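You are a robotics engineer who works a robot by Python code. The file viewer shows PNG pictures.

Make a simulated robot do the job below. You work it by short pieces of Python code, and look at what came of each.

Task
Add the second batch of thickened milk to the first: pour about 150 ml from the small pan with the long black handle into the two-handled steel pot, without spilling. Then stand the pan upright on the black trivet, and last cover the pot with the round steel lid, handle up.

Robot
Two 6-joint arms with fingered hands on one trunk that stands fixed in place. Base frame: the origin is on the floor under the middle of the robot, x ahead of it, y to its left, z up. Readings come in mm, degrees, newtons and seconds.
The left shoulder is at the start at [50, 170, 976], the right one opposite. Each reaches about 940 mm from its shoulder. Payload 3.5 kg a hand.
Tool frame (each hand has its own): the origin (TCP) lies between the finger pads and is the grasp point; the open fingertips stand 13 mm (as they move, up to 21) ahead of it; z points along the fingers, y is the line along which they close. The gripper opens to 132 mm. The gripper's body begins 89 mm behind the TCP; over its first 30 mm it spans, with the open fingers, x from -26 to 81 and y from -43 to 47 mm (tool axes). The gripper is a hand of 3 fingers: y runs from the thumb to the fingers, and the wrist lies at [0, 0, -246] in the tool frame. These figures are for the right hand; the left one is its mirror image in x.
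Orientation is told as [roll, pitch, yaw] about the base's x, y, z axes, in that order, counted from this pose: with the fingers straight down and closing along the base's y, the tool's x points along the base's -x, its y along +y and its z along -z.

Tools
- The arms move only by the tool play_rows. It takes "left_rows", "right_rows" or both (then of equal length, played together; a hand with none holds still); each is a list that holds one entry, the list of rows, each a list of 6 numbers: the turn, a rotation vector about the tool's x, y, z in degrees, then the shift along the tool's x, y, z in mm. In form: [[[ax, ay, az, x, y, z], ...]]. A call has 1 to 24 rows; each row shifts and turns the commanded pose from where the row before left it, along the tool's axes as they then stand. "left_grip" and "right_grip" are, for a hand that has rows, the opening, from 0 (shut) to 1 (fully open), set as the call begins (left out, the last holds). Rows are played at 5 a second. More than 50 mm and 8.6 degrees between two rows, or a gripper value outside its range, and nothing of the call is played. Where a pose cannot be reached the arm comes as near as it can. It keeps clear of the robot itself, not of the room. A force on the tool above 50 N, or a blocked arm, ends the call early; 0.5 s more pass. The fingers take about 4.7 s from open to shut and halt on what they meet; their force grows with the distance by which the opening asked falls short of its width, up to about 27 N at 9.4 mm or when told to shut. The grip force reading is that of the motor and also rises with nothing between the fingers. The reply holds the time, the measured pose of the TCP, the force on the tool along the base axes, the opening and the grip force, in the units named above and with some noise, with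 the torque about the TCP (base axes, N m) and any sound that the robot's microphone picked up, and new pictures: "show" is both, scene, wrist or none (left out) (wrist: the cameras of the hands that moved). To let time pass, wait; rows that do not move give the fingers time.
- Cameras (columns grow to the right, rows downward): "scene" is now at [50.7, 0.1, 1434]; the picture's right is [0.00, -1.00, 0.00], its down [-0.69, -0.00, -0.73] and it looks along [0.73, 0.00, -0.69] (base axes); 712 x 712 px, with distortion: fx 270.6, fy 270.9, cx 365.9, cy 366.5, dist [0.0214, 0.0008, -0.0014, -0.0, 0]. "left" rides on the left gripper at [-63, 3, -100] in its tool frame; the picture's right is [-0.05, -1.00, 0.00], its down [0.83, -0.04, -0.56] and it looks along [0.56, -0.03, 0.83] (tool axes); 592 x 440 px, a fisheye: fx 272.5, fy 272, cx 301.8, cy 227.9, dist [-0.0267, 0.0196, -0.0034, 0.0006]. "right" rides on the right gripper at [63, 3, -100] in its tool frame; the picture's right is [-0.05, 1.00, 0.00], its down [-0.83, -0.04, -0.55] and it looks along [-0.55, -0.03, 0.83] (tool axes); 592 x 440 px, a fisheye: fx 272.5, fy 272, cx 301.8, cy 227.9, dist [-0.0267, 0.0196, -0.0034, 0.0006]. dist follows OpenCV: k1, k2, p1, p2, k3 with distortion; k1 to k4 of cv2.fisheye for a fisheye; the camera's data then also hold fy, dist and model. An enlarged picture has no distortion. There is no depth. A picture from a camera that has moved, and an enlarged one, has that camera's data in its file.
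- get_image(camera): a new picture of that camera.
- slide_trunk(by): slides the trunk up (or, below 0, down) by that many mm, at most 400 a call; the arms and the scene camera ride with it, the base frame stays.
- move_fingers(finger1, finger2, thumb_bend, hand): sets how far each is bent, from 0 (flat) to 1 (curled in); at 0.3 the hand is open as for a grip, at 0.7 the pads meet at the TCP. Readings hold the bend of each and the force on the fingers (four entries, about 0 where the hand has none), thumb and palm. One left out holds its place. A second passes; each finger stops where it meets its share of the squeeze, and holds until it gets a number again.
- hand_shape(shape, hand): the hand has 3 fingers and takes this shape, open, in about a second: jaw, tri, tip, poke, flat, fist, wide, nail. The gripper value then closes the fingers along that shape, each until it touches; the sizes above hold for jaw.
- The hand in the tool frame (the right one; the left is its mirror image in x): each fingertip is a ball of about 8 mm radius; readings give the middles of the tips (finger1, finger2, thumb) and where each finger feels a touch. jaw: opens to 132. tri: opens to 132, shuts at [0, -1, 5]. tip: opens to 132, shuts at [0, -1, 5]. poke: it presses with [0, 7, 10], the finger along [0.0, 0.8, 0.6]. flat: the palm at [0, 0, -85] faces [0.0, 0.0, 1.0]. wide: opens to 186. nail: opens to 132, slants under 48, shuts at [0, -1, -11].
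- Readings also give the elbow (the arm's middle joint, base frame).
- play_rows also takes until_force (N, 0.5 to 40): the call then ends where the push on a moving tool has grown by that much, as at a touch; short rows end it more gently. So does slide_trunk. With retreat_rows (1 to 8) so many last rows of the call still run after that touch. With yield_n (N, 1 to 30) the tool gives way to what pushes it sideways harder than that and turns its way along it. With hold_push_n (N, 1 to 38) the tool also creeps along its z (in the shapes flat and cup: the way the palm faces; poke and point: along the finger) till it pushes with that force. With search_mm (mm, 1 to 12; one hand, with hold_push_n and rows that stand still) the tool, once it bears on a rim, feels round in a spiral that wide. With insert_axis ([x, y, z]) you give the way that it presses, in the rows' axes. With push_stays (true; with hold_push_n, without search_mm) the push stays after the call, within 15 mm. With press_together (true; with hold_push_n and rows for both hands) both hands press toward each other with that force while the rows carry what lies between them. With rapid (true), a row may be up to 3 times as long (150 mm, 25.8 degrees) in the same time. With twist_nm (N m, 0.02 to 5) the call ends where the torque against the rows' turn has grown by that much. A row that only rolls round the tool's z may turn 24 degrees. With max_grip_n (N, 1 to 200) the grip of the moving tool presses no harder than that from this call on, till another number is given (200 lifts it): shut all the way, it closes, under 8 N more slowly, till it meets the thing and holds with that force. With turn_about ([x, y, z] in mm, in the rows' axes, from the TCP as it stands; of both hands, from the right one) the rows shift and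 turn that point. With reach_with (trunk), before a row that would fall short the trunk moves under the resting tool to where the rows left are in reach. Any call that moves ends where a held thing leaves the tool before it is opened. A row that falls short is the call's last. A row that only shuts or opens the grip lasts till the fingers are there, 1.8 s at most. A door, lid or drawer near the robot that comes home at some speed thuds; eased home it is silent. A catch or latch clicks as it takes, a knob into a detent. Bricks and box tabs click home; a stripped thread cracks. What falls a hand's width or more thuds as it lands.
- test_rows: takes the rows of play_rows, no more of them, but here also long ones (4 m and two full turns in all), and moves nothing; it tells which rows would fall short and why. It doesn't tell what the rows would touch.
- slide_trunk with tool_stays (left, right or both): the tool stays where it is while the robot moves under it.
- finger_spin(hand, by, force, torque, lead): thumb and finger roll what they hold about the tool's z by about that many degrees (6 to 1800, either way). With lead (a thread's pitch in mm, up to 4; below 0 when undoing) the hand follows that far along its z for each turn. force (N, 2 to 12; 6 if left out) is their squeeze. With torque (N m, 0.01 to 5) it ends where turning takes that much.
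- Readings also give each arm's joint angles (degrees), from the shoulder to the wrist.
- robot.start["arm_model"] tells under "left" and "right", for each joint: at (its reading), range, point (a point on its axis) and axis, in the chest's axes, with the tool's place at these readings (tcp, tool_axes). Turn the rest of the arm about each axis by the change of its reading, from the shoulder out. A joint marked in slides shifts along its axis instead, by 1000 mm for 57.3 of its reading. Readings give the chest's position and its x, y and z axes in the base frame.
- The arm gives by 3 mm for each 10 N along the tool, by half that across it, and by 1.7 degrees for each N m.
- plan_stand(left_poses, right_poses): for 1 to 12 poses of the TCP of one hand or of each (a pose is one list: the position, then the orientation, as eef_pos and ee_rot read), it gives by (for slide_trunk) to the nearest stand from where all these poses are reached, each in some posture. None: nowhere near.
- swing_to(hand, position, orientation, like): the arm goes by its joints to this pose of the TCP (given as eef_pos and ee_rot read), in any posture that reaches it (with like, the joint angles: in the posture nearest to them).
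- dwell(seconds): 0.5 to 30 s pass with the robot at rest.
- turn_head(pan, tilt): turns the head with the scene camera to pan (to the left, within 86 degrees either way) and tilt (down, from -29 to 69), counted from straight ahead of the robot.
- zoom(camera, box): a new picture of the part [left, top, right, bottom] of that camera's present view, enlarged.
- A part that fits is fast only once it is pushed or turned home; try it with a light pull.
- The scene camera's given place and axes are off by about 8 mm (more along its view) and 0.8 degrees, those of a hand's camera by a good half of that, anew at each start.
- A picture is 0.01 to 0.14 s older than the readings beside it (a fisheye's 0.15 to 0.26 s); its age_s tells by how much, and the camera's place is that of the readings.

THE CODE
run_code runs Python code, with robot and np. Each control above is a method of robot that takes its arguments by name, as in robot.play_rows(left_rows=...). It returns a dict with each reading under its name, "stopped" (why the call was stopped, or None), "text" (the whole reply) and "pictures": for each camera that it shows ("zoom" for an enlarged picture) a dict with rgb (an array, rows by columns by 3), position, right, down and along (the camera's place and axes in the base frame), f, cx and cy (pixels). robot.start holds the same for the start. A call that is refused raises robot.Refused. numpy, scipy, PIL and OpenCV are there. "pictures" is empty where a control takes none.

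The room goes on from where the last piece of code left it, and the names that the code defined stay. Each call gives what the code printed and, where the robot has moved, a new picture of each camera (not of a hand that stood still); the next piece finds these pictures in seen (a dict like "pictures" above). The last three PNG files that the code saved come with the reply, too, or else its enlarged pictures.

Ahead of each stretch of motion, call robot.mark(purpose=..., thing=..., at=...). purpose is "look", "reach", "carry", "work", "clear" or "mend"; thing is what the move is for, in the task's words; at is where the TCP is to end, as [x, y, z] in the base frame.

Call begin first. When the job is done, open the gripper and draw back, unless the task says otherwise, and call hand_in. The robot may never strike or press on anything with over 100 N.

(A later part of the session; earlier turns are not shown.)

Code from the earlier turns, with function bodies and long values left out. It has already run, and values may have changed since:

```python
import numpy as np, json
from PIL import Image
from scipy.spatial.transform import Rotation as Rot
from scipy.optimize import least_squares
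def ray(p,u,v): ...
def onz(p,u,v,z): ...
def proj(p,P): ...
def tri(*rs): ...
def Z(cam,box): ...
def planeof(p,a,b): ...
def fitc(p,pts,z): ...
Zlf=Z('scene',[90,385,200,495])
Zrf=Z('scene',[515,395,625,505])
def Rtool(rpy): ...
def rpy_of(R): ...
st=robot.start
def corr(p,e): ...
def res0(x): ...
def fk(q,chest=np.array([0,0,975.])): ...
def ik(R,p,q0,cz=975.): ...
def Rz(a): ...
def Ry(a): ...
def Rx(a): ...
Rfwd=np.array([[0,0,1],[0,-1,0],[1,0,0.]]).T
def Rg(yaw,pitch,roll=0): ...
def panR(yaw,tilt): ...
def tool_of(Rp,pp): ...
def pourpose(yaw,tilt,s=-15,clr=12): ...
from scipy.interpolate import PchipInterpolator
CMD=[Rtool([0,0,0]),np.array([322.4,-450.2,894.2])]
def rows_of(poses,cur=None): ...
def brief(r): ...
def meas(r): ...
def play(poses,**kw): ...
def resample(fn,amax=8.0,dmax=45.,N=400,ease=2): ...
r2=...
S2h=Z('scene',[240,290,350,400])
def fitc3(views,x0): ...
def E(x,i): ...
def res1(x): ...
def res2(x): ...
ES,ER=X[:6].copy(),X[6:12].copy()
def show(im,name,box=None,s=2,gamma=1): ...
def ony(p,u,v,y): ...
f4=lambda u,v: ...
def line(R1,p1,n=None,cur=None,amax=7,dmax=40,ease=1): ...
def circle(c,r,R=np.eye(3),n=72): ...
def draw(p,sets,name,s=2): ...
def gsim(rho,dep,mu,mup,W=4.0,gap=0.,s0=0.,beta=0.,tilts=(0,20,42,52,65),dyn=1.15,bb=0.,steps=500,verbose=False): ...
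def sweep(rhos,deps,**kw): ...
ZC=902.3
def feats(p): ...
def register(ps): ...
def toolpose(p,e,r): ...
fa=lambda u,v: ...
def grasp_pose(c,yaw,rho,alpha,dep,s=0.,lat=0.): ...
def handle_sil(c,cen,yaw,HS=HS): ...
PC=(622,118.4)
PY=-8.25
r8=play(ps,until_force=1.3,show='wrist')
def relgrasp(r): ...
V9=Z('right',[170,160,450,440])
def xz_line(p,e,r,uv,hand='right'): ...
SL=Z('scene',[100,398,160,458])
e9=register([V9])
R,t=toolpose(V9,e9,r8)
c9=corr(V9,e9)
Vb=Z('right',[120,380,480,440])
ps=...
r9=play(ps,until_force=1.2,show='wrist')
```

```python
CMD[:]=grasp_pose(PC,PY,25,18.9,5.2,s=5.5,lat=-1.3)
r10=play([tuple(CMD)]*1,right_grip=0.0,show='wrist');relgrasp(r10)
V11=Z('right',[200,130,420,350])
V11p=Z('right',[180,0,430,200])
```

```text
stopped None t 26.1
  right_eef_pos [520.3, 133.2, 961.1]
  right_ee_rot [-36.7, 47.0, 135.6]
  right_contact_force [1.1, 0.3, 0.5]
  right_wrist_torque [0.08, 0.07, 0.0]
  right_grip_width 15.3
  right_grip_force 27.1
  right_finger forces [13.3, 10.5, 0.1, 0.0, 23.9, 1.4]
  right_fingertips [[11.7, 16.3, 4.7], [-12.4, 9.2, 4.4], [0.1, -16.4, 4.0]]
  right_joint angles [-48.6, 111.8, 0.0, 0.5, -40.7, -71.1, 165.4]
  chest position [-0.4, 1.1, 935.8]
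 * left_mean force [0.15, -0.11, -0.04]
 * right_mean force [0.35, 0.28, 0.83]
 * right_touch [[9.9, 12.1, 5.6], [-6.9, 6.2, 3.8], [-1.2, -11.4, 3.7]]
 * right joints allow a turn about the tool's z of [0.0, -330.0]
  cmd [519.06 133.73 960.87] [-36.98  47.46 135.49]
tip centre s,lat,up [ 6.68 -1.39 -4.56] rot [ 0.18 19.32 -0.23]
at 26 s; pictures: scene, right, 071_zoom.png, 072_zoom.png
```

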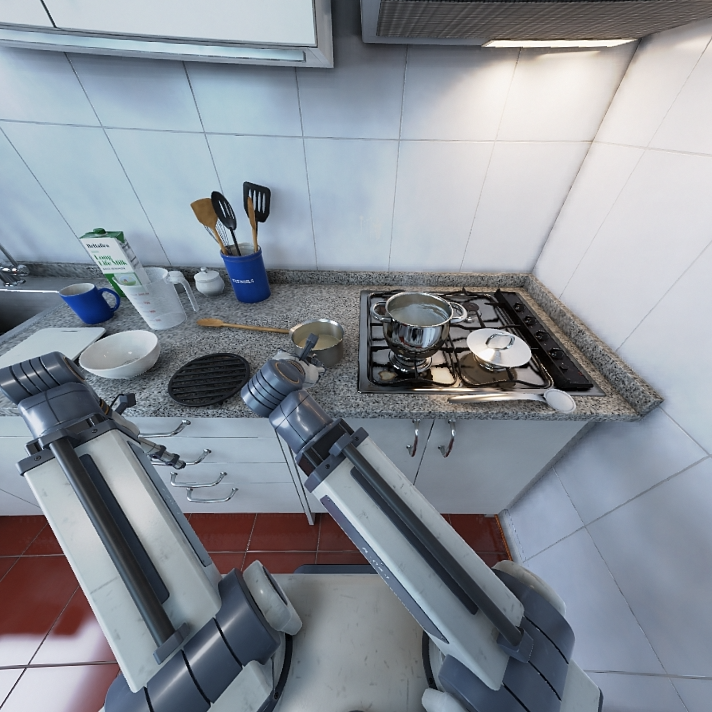

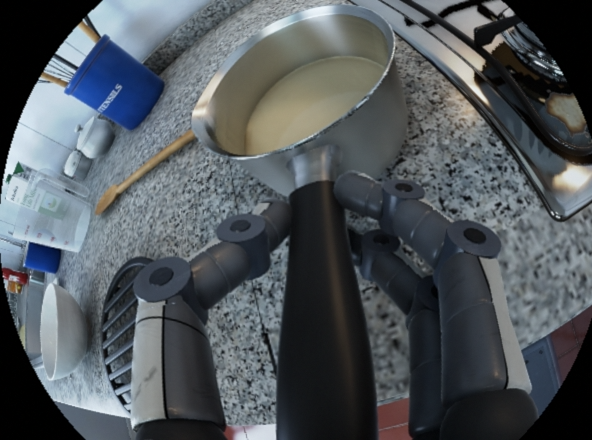

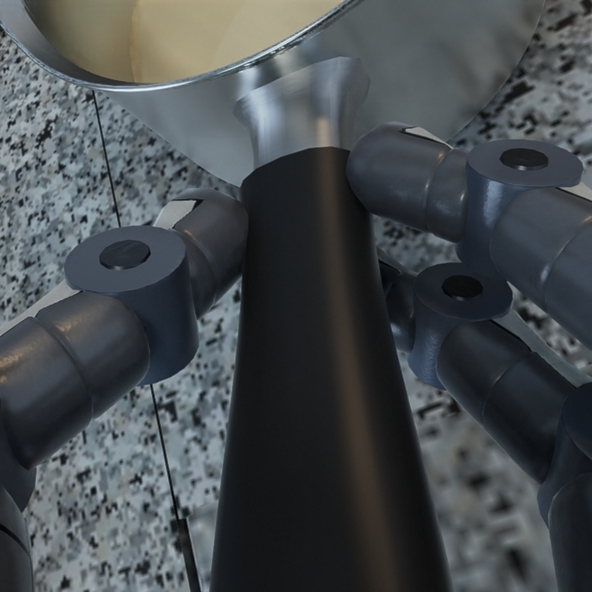

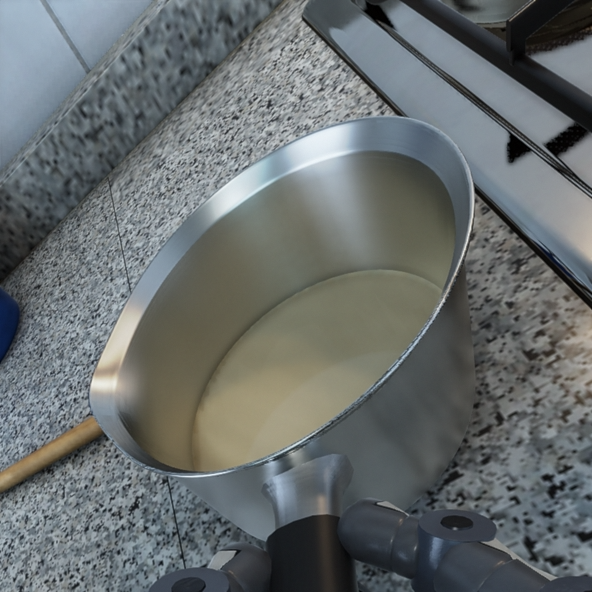

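```python
robot.mark(purpose='carry',thing='small pan with the long black handle',at=[600,-250,1135])
Rc,pc=CMD[0].copy(),CMD[1].copy();GR0=(Rc.copy(),pc.copy())
r11=play([(Rc,pc+[0,0,d]) for d in (2,4.5,7.5,11,15,18,18,18,18,18,18)],show='wrist')
V12=Z('right',[200,130,420,350])
V12p=Z('right',[180,0,430,200])
```

```text
stopped None t 28.4
  right_eef_pos [518.5, 133.1, 977.7]
  right_ee_rot [-36.7, 46.9, 135.7]
  right_contact_force [1.1, -0.6, -6.5]
  right_wrist_torque [0.07, 0.47, 0.0]
  right_grip_width 15.2
  right_grip_force 26.9
  right_finger forces [13.0, 14.8, 0.1, 0.0, 20.3, 4.3]
  right_fingertips [[11.7, 16.3, 4.7], [-12.8, 9.6, 5.0], [0.1, -16.4, 4.0]]
  right_joint angles [-48.7, 114.1, 0.0, 0.9, -40.1, -72.9, 163.9]
  chest position [-0.2, 1.1, 935.8]
 * left_mean force [-0.23, 0.16, -0.12]
 * right_mean force [-0.2, 0.24, -5.52]
 * right_touch [[8.8, 11.7, 6.0], [-8.4, 6.8, 4.0], [-0.3, -9.8, 4.4]]
 * right joints allow a turn about the tool's z of [0.0, -330.0]
  cmd [519.06 133.73 978.87] [-36.98  47.46 135.49]
at 28 s; pictures: scene, right, 075_zoom.png, 076_zoom.png
```

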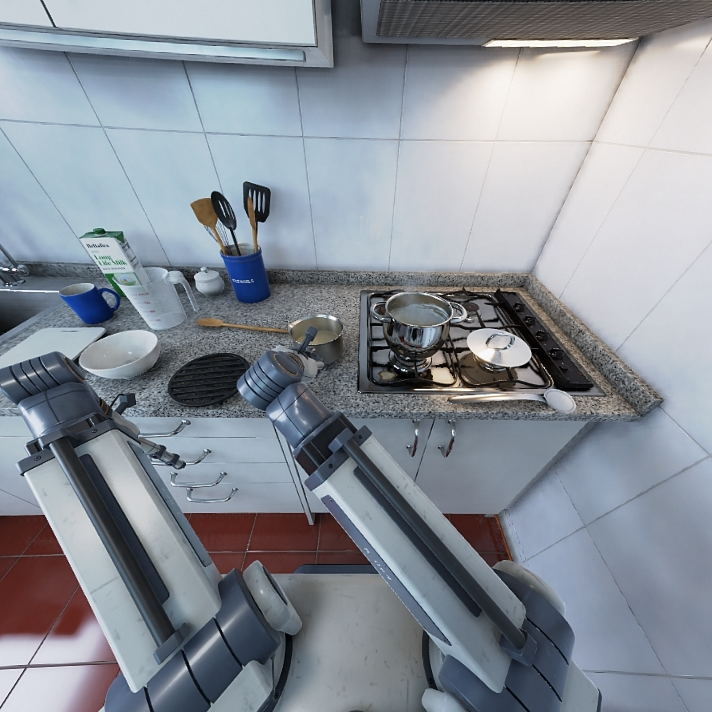

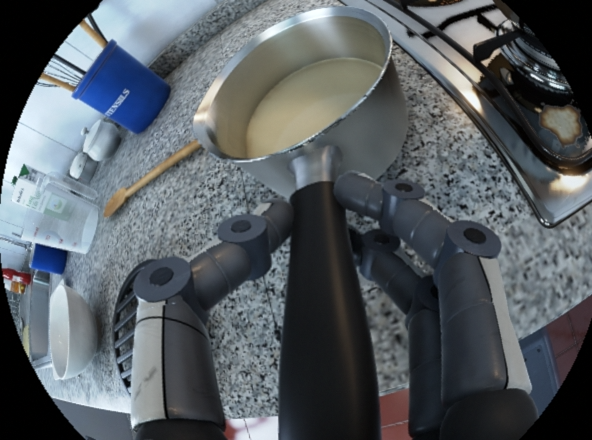

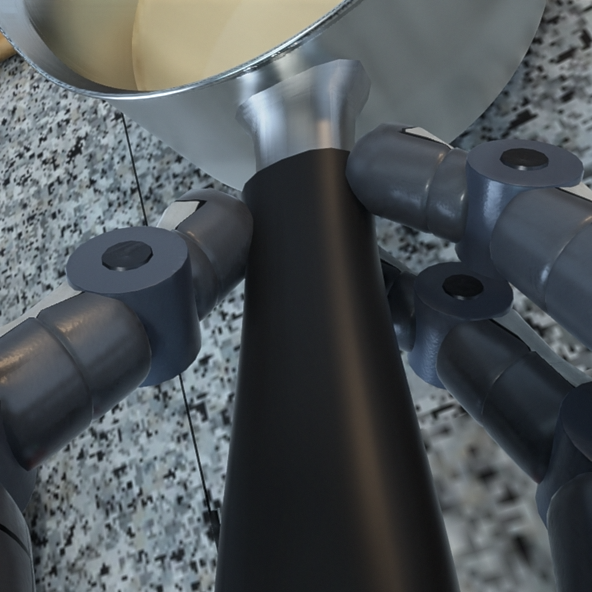

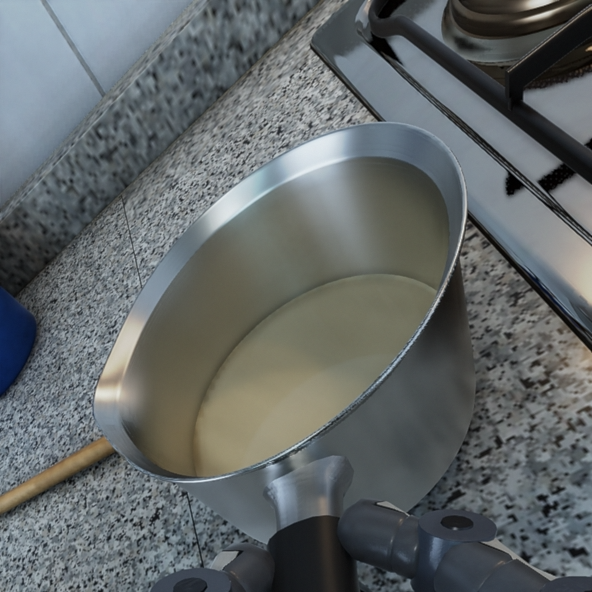

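```python
r12=robot.dwell(seconds=5);brief(r12)
V13p=Z('right',[180,0,430,200]);V13=Z('right',[200,130,420,350])
d=np.stack([V12p['rgb'].mean(2),V13p['rgb'].mean(2),V13p['rgb'].mean(2)],-1).astype(np.uint8)
show(d,'a.png',[60,90,520,592],2);show(V13p['rgb'],'b.png',None,2,.8)
```

```text
stopped None t 33.4
  right_eef_pos [518.5, 133.1, 977.7]
  right_ee_rot [-36.7, 46.9, 135.7]
  right_contact_force [0.0, -0.5, -5.5]
  right_wrist_torque [0.06, 0.52, 0.01]
  right_grip_width 15.4
  right_grip_force 26.7
  right_finger forces [13.1, 15.2, 0.1, 0.0, 20.4, 4.5]
  right_fingertips [[11.7, 16.3, 4.7], [-12.8, 9.6, 5.0], [0.1, -16.4, 4.0]]
  right_joint angles [-48.7, 114.1, 0.0, 0.9, -40.1, -72.9, 163.9]
  chest position [-0.2, 1.1, 935.8]
 * left_mean force [-0.05, 0.05, 0.02]
 * right_mean force [0.0, -0.09, -5.76]
 * right_touch [[8.6, 13.1, 5.9], [-8.1, 6.8, 3.4], [-1.6, -9.6, 3.7]]
at 33 s; pictures: scene, a.png, b.png
```

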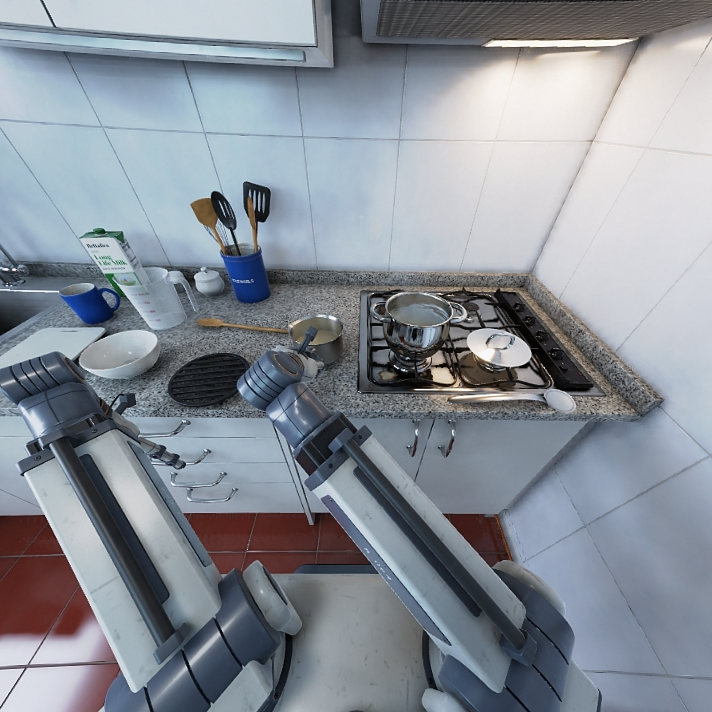

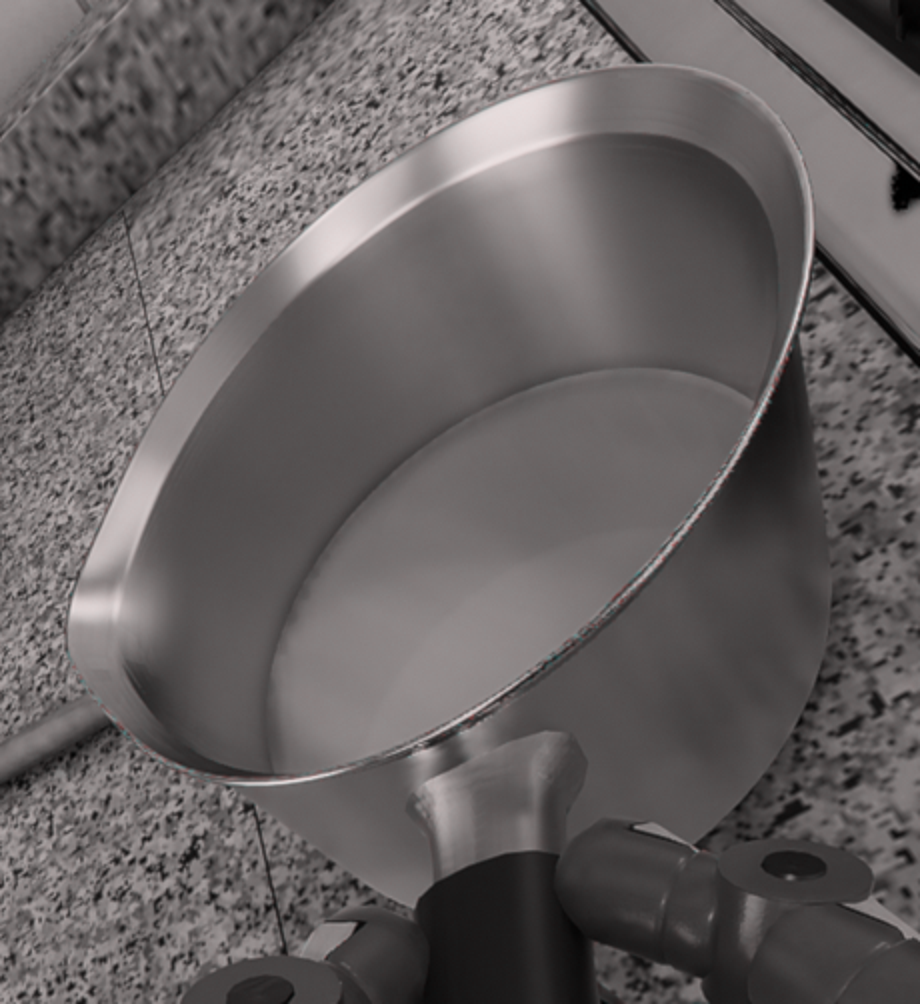

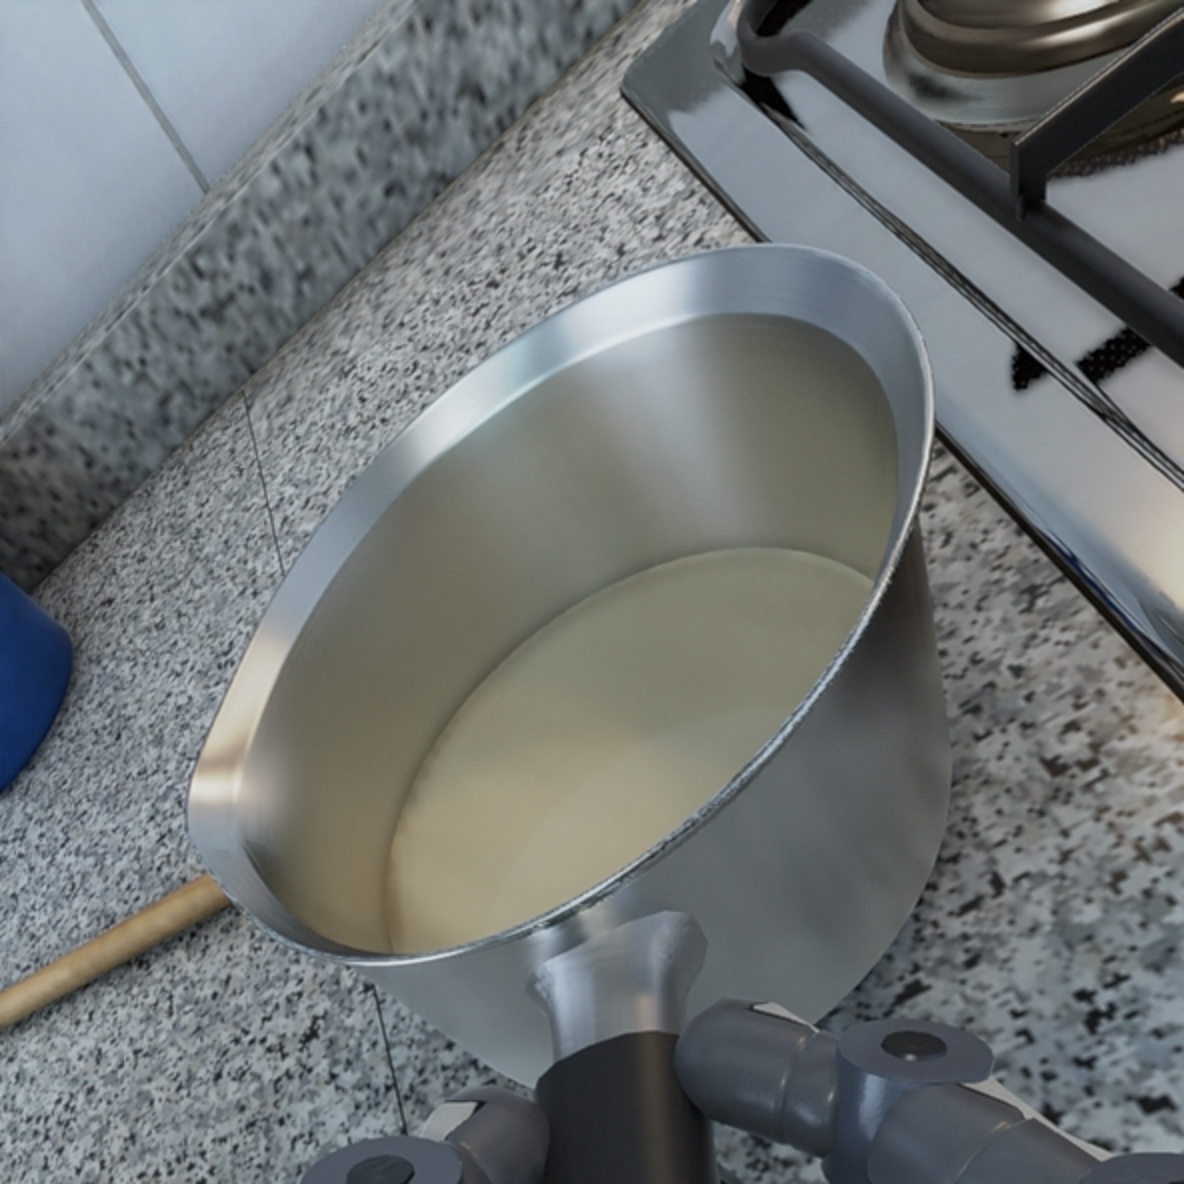

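```python
def tcam(p,r):
    R,t=meas(r);c=corr(p,ER);q=dict(c);q['position']=R.T@(c['position']-t)
    for k in('right','down','along'): q[k]=R.T@c[k]
    return q
TC=tcam(V13p,r12)
def tc(p): return {**p,**{k:TC[k] for k in('position','right','down','along')}}
h2=lambda L:[(u/2-.25,v/2-.25) for u,v in L]
def pcam(c,Rp,pp):
    q=dict(c);q['position']=Rp.T@(c['position']-pp)
    for k in('right','down','along'): q[k]=Rp.T@c[k]
    return q
def curve_d(c,P,uvs):
    Q=proj(c,P);out=[]
    for uv in uvs:
        i=np.linalg.norm(Q-uv,axis=1).argmin();tt=Q[(i+1)%len(Q)]-Q[i-1];tt/=np.linalg.norm(tt);w=uv-Q[i];out.append(tt[0]*w[1]-tt[1]*w[0])
    return out
PR0=GR0[0].T@Rz(PY);Pp0=GR0[0].T@(np.array([*PC,ZC])-GR0[1])
def fitpan(p,rim,root,inn=(),bot=()):
    def f(x):
        c=pcam(tc(p),PR0@Rot.from_rotvec(np.radians(x[:3])).as_matrix(),Pp0+PR0@x[3:])
        return np.r_[curve_d(c,circle([0,0,69.9],69.6,n=720),rim),np.array(curve_d(c,circle([0,0,64.8],63.9,n=720),inn))*.5,np.array(curve_d(c,circle([0,0,2.5],65,n=720),bot))*.3,(proj(c,[-89.3,0,67.2])[0]-root)*.5]
    s=least_squares(f,np.zeros(6)+.01);print('pan in hand',s.x,s.fun.round(1));return PR0@Rot.from_rotvec(np.radians(s.x[:3])).as_matrix(),Pp0+PR0@s.x[3:]
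PR,Pp=fitpan(V13p,h2([(450,388),(550,317),(650,269),(770,243),(860,268),(915,325),(936,410),(918,515),(870,622),(800,722),(700,826),(600,898),(500,943),(380,966),(300,952)]),(299,521),h2([(450,447),(550,375),(650,330),(740,313),(830,333),(885,400)]),h2([(949,780),(925,890),(870,975),(830,1010),(440,1030),(500,1070)]))
Rm,pm=meas(r12);print('pan world',pm+Rm@Pp,Rot.from_matrix(Rm@PR).as_euler('xyz',degrees=True))
c=pcam(tc(V13p),PR,Pp)
draw(c,[(circle([0,0,69.9],69.6),(255,0,0)),(circle([0,0,20.4],63.8),(0,0,255)),(np.array([[0,76,69.9]]),(0,255,0))],'a.png')
gx,gy=np.meshgrid(np.arange(-64,64,.5)+.25,np.arange(-64,64,.5)+.25);gm=np.hypot(gx,gy)<63.8
def vol(n,h,floor=2.): return np.clip((h-n[0]*gx[gm]-n[1]*gy[gm])/n[2]-floor,0,None).sum()*.25/1000
for th in range(36,70,3):
    n=np.array([0,-np.sin(np.radians(th)),np.cos(np.radians(th))])
    print(th,'to spout tip',vol(n,n@[0,75.5,69.5]).round(),'to plain rim',vol(n,n@[0,69,69.9]).round(),'to inner crest',vol(n,n@[0,65,63.5]).round(),vol(n,n@[0,64,69.9]).round())
```

```text
pan in hand [-1.66 -0.09  1.75  0.32 -3.47  0.25] [ 0.1 -0.1  0.1  1.7 -0.3 -0.7  0.  -0.2 -0.2 -0.2  0.8  0.9 -0.5 -0.9 -0.4 -0.6 -0.7 -0.7 -0.3  0.1 -0.1 -0.1  0.8  1.2  0.7  2.5  0.1 -0.  -0. ]
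pan world [620.72 114.56 918.34] [-1.46  0.5  -6.49]
36 to spout tip 221.0 to plain rim 267.0 to inner crest 235.0 302.0
39 to spout tip 184.0 to plain rim 228.0 to inner crest 203.0 263.0
42 to spout tip 153.0 to plain rim 195.0 to inner crest 176.0 229.0
45 to spout tip 126.0 to plain rim 166.0 to inner crest 152.0 199.0
48 to spout tip 103.0 to plain rim 141.0 to inner crest 131.0 173.0
51 to spout tip 83.0 to plain rim 119.0 to inner crest 112.0 149.0
54 to spout tip 66.0 to plain rim 99.0 to inner crest 95.0 128.0
57 to spout tip 51.0 to plain rim 82.0 to inner crest 81.0 109.0
60 to spout tip 39.0 to plain rim 66.0 to inner crest 68.0 92.0
63 to spout tip 28.0 to plain rim 53.0 to inner crest 56.0 77.0
66 to spout tip 19.0 to plain rim 41.0 to inner crest 45.0 63.0
69 to spout tip 12.0 to plain rim 30.0 to inner crest 36.0 51.0
at 33 s; pictures: a.png
```

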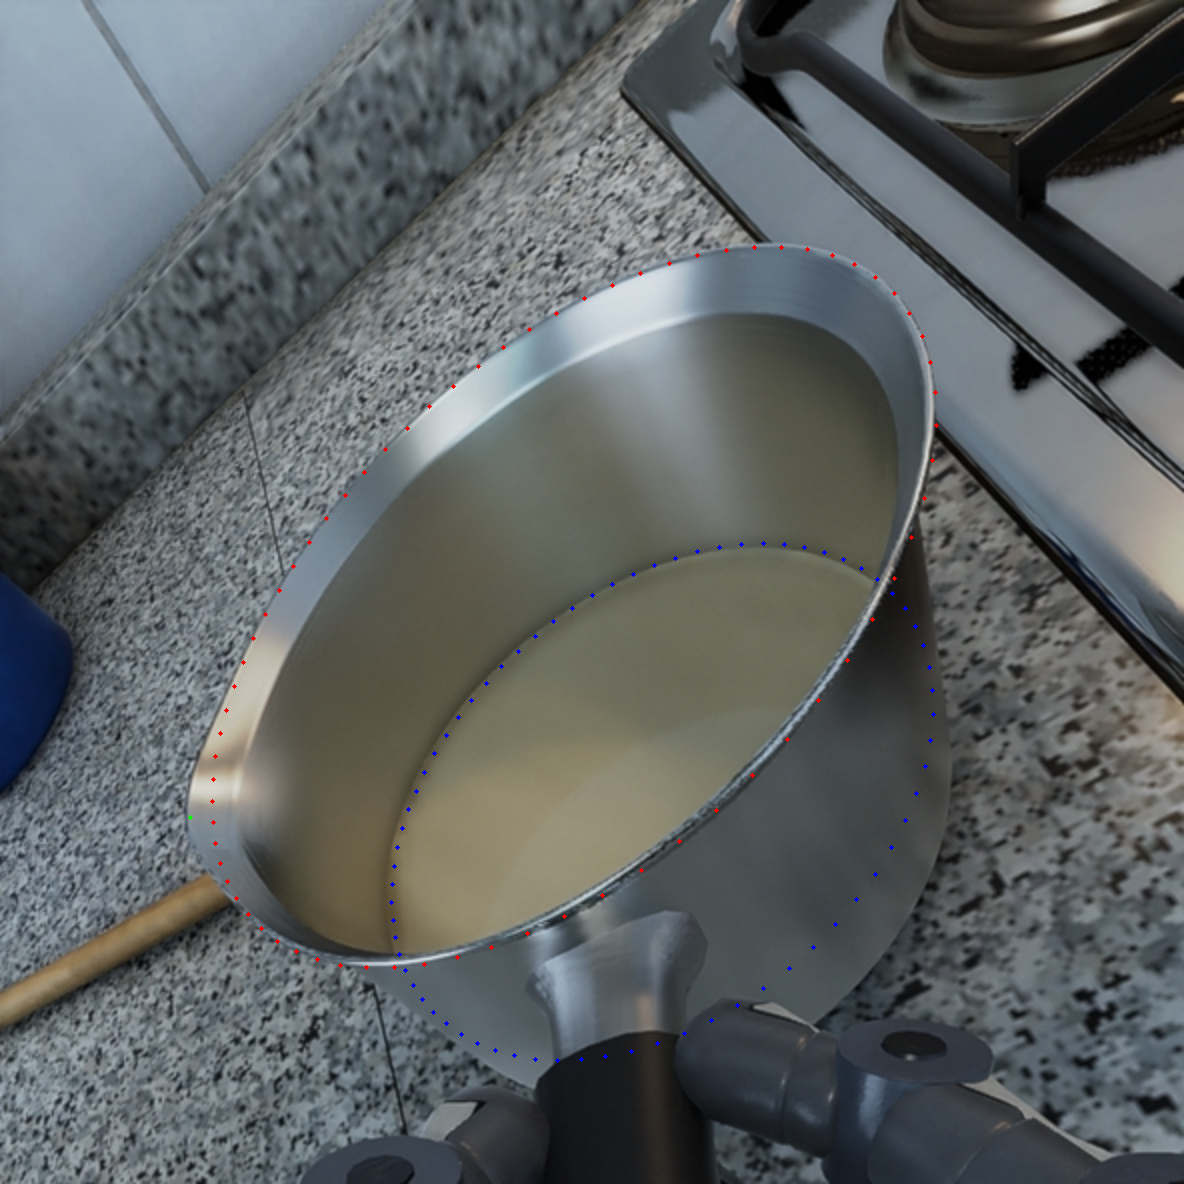

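```python
POT=np.array([614,-132,1058.7]);LIP=np.array([0,76,69.9])
PRc=CMD[0].T@Rm@PR;Ppc=CMD[0].T@(pm+Rm@Pp-CMD[1])
def tool_of(Rp,pp):
    R=Rp@PRc.T;return R,pp-R@Ppc
def pan_of(r):
    R,p=meas(r);return R@PR,p+R@Pp
def report(r):
    Rp,pp=pan_of(r);print('pan rpy',Rot.from_matrix(Rp).as_euler('xyz',degrees=True),'lip',pp+Rp@LIP,'lowest',(circle(pp,65,Rp))[:,2].min().round(1),'bottom',pp)
for yaw in (25,35,45):
    q=[25,120,0,7,50,-90,50]
    for t in (0,25,40,60,68):
        R,p=tool_of(*pourpose(yaw,t));q=ik(R,p,q,935);print(yaw,t,q,p)
```

```text
25 0 [ 30.84 130.08   0.     4.87  49.95 -93.45  76.85] [ 555.93 -252.83 1130.51]
25 25 [ 25.09 135.58   0.     3.61  34.97 -86.84  62.61] [ 554.96 -250.75 1149.61]
25 40 [ 20.23 137.65   0.     2.14  25.35 -81.06  54.57] [ 551.75 -243.87 1154.1 ]
25 60 [ 12.26 138.43   0.    -0.53  11.72 -71.17  44.76] [ 544.84 -229.05 1151.24]
25 68 [  8.76 137.91   0.    -1.76   6.05 -66.46  41.23] [ 541.39 -221.65 1147.31]
35 0 [ 31.97 126.24   0.     7.44  56.01 -98.13  68.49] [ 577.79 -261.08 1130.51]
35 25 [ 28.49 131.59   0.     5.71  44.52 -90.    52.62] [ 576.48 -259.2  1149.61]
35 40 [ 25.54 133.77   0.     3.93  37.87 -83.38  43.36] [ 572.12 -252.98 1154.1 ]
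35 60 [ 20.61 135.01   0.     0.83  29.42 -72.42  31.14] [ 562.74 -239.58 1151.24]
35 68 [ 18.38 134.8    0.    -0.58  26.26 -67.27  26.19] [ 558.06 -232.9  1147.31]
45 0 [  31.69  122.97    0.     10.16   60.22 -103.21   61.37] [ 600.76 -265.4  1130.51]
45 25 [ 29.89 127.93   0.     8.09  51.52 -94.08  44.05] [ 599.14 -263.78 1149.61]
45 40 [ 28.39 129.94   0.     6.1   47.28 -87.05  33.71] [ 593.77 -258.42 1154.1 ]
45 60 [ 25.89 131.08   0.     2.73  43.11 -75.88  19.39] [ 582.2  -246.85 1151.24]
45 68 [ 24.77 130.89   0.     1.22  42.11 -70.82  13.22] [ 576.43 -241.08 1147.31]
at 33 s; pictures: none, as the robot has not moved
```

```python
Rp0,pp0=CMD[0]@PRc,CMD[1]+CMD[0]@Ppc;e0=Rot.from_matrix(Rp0).as_euler('xyz',degrees=True)
YAW=45
Rpe,ppe=pourpose(YAW,27,s=-15,clr=16)
via=np.array([[*pp0,*e0],[630,113,1005,0,0,3],[647,88,1078,0,0,19],[662,-20,1096,0,0,35],[675,-140,1100,-9,0,44],[*ppe,-27,0,YAW]])
def panpath(via,ts,**kw):
    sp=PchipInterpolator(ts,via)
    def fn(t):
        v=sp(t);return tool_of(Rot.from_euler('xyz',v[3:],degrees=True).as_matrix(),v[:3])
    return resample(fn,**kw)
def chk(path,q):
    for R,p in path:
        q=ik(R,p,q,935.8);Rp,pp=R@PRc,p+R@Ppc;B=circle(pp,66,Rp)
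        print(pp.round(),Rot.from_matrix(Rp).as_euler('xyz',degrees=True).round(),'low',B[:,2].min().round(),q.round(1))
path=panpath(via,[0,.18,.36,.56,.78,1],amax=5.5,dmax=32,ease=3);print(len(path));chk(path,r12['right_joint angles'])
print(robot.test_rows(right_rows=[rows_of(path[:24])])['text'])
```

```text
21
[621. 115. 926.] [-1.  0. -6.] low 925.0 [-48.5 114.8   0.    0.9 -40.  -72.7 162.9]
[622. 114. 942.] [-1.  0. -5.] low 940.0 [-47.7 116.9   0.    1.  -38.2 -72.8 160.3]
[625. 114. 965.] [-0.  0. -2.] low 964.0 [-46.  120.    0.    1.1 -34.8 -72.9 155.8]
[628. 113. 995.] [-0.  0.  1.] low 995.0 [-43.  124.    0.    1.4 -28.9 -73.  148.7]
[ 633.  111. 1023.] [-0.  0.  6.] low 1023.0 [-39.  127.9   0.    1.8 -21.5 -73.5 140.5]
[ 638.  105. 1050.] [-0.  0. 11.] low 1050.0 [-33.6 131.2   0.    2.3 -12.4 -74.4 131.5]
[ 644.   95. 1071.] [ 0.  0. 16.] low 1071.0 [-26.9 133.7   0.    2.9  -1.9 -75.7 122.2]
[ 649.   79. 1082.] [ 0.  0. 22.] low 1082.0 [-19.3 134.7   0.    3.3   9.3 -77.4 112.8]
[ 653.   56. 1088.] [ 0.  0. 26.] low 1088.0 [-11.7 135.    0.    3.6  19.2 -79.7 104.6]
[ 656.   32. 1091.] [ 0.  0. 29.] low 1091.0 [ -4.7 134.7   0.    4.   27.7 -82.4  97.6]
[ 659.    6. 1094.] [ 0.  0. 32.] low 1094.0 [  1.7 134.    0.    4.6  35.  -85.3  91.4]
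[ 662.  -20. 1096.] [-0.  0. 35.] low 1096.0 [  7.4 133.    0.    5.3  41.2 -88.3  85.9]
[ 665.  -47. 1097.] [-1.  0. 38.] low 1096.0 [ 12.5 131.8   0.    6.1  46.1 -91.2  80.5]
[ 668.  -76. 1098.] [-2.  0. 40.] low 1095.0 [ 16.9 130.8   0.    6.9  49.6 -94.   74.7]
[ 671. -106. 1099.] [-5.  0. 42.] low 1093.0 [ 20.8 129.8   0.    7.6  52.  -96.2  68.7]
[ 674. -137. 1100.] [-9.  0. 44.] low 1090.0 [ 24.2 129.1   0.    8.2  53.3 -97.6  62.6]
[ 681. -168. 1101.] [-14.   0.  45.] low 1086.0 [ 27.  128.7   0.    8.5  53.2 -97.5  56.2]
[ 686. -190. 1102.] [-19.   0.  45.] low 1081.0 [ 28.6 128.6   0.    8.4  52.5 -96.3  50.5]
[ 691. -203. 1103.] [-23.   0.  45.] low 1077.0 [ 29.3 128.5   0.    8.3  51.7 -95.   46.6]
[ 694. -210. 1104.] [-26.   0.  45.] low 1075.0 [ 29.6 128.5   0.    8.1  51.2 -93.9  44.1]
[ 695. -213. 1104.] [-27.   0.  45.] low 1074.0 [ 29.7 128.5   0.    8.   50.9 -93.4  42.9]
every row is in reach
right fingertips at the last pose, as now bent (base frame): [[618.0, -271.0, 1161.0], [604.0, -274.0, 1141.0], [592.0, -250.0, 1152.0]]
at 33 s; pictures: scene
```

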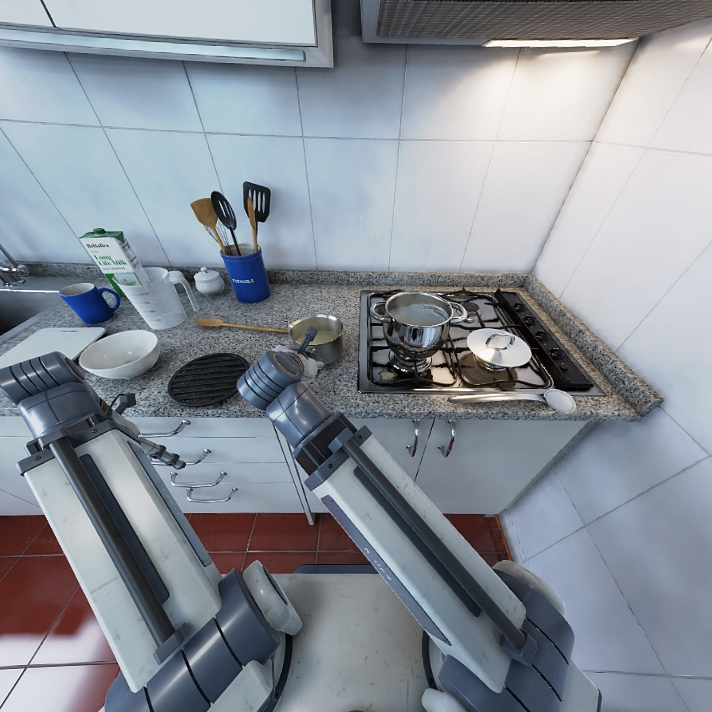

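```python
path=panpath(via,[0,.18,.36,.56,.78,1],amax=5.2,dmax=30,ease=3);print(len(path))
path=(path+[path[-1]]*2)[:24]
r13=play(path,show='both');report(r13)
V14p=Z('right',[180,0,430,200]);S14=Z('scene',[365,240,485,360]);V14w=Z('right',[80,20,380,320])
```

```text
22
stopped None t 38.9
  right_eef_pos [600.5, -265.0, 1154.0]
  right_ee_rot [1.2, 57.7, -142.0]
  right_contact_force [0.0, -0.3, -5.8]
  right_wrist_torque [-0.31, 0.4, -0.02]
  right_grip_width 15.0
  right_grip_force 27.3
  right_finger forces [12.6, 14.5, 0.0, 0.1, 22.4, 4.4]
  right_fingertips [[11.7, 16.3, 4.7], [-12.8, 9.6, 5.0], [0.1, -16.4, 4.0]]
  right_joint angles [29.8, 128.4, 0.0, 8.1, 51.0, -93.9, 43.2]
  chest position [1.2, 0.3, 936.6]
 * left_mean force [0.33, 0.33, 0.23]
 * right_mean force [0.47, -0.05, -6.02]
 * right_touch [[9.0, 10.7, 5.8], [-8.5, 6.4, 3.6], [-1.7, -10.7, 3.9]]
 * right joints allow a turn about the tool's z of [130.0, -210.0]
  cmd [ 598.6  -263.25 1154.53] [   2.28   58.05 -141.08]
pan rpy [-26.59  -0.23  45.22] lip [ 625.51 -142.95 1132.9 ] lowest 1075.3 bottom [ 696.04 -212.78 1104.4 ]
at 39 s; pictures: scene, right, 085_zoom.png, 086_zoom.png, 087_zoom.png
```

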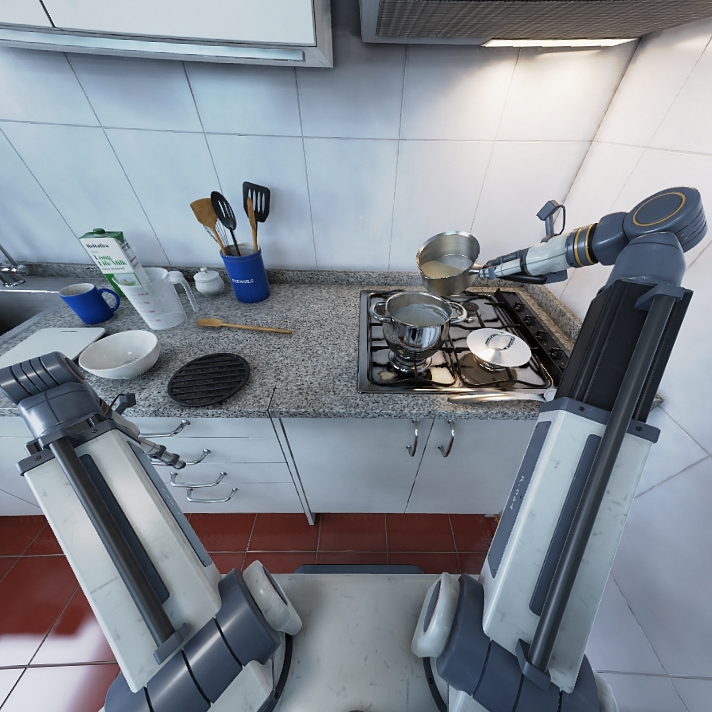

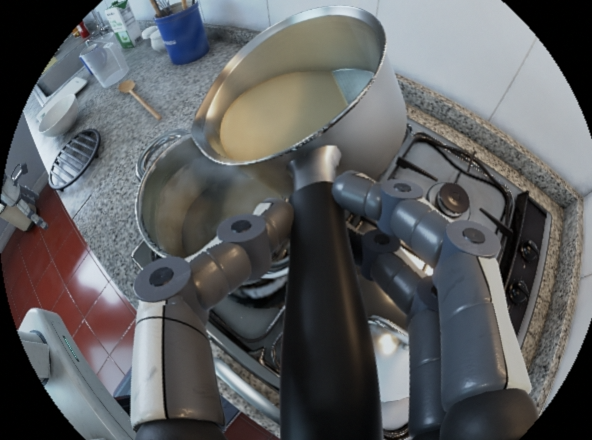

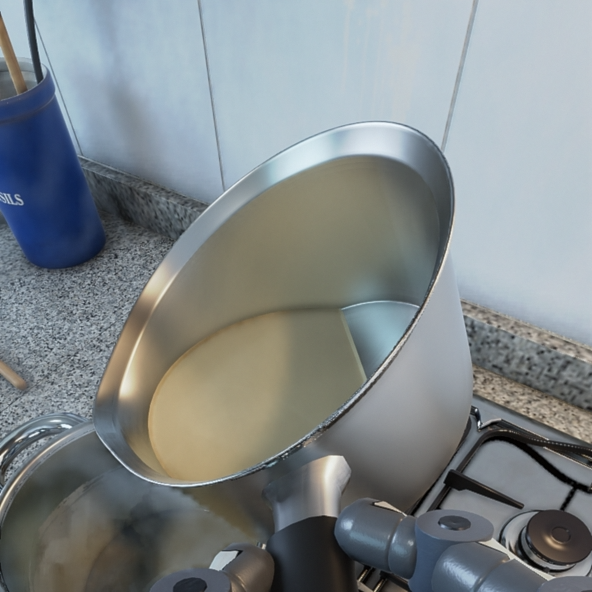

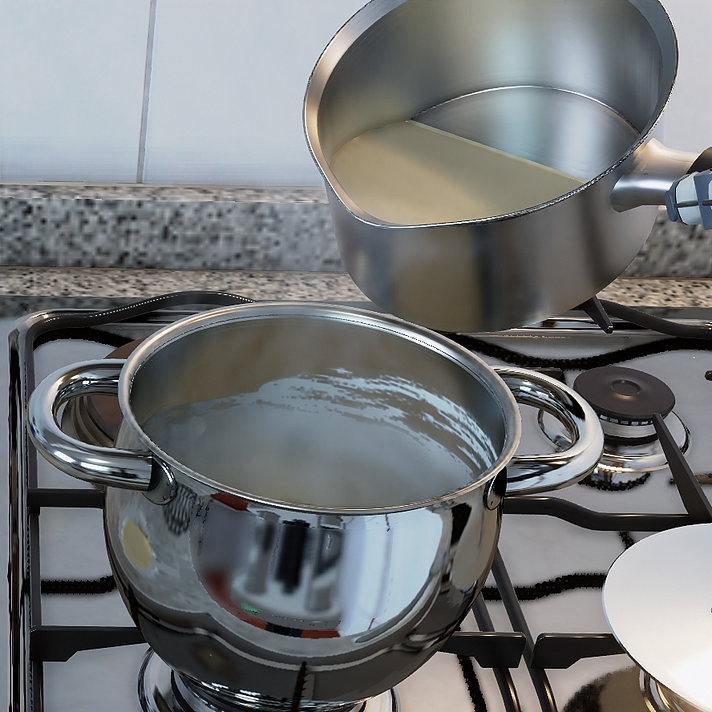

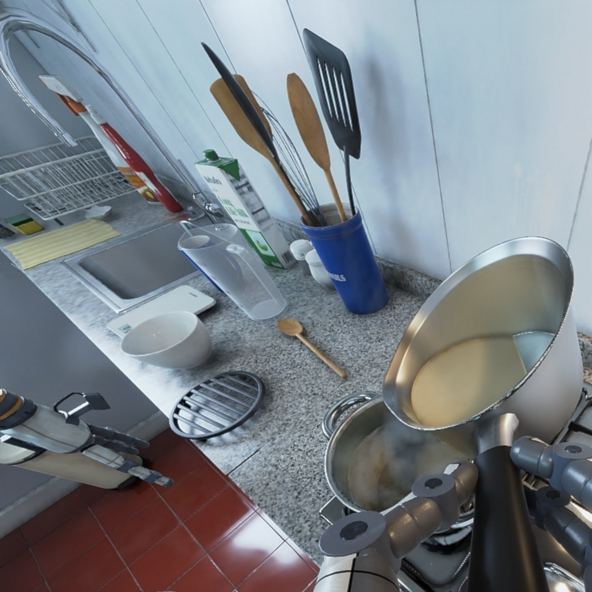

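```python
S14p=Z('scene',[405,220,495,310]);V14pot=Z('right',[125,115,305,295])
rim14=[(225,193),(275,155),(325,131),(378,121),(420,131),(446,160),(455,205),(446,260),(424,312),(390,362),(345,411),(295,448),(245,474),(185,487),(148,480)]
PR,Pp=fitpan(V14p,rim14,(297,521))
Rp,pp=pan_of(r13);report(r13)
c=pcam(tc(V14p),PR,Pp)
draw(c,[(circle([0,0,69.9],69.6),(255,0,0)),(circle([0,0,3],63.3),(0,0,255))],'a.png')
cs=pcam(corr(S14p,ES),Rp,pp)
draw(cs,[(circle([0,0,69.9],69.6),(255,0,0)),(circle([0,0,3],63.3),(0,0,255)),(LIP[None],(0,255,0))],'b.png')
lip=pp+Rp@LIP
draw(corr(V14pot,ER),[(circle(POT,80.5),(255,0,0)),(np.array([lip-[0,0,d] for d in range(0,75,5)]),(0,255,0))],'c.png')
```

```text
pan in hand [-3.53 -0.51  2.63  2.03 -3.22 -0.36] [-0.7  0.1  0.1  0.3  0.5 -0.5 -0.8 -0.   0.9  0.4  0.7 -0.8 -0.7 -0.2  0.5 -0.1 -0.2]
pan rpy [-28.47  -0.19  46.18] lip [ 625.   -142.35 1128.98] lowest 1072.8 bottom [ 697.31 -211.62 1103.77]
at 39 s; pictures: a.png, b.png, c.png
```

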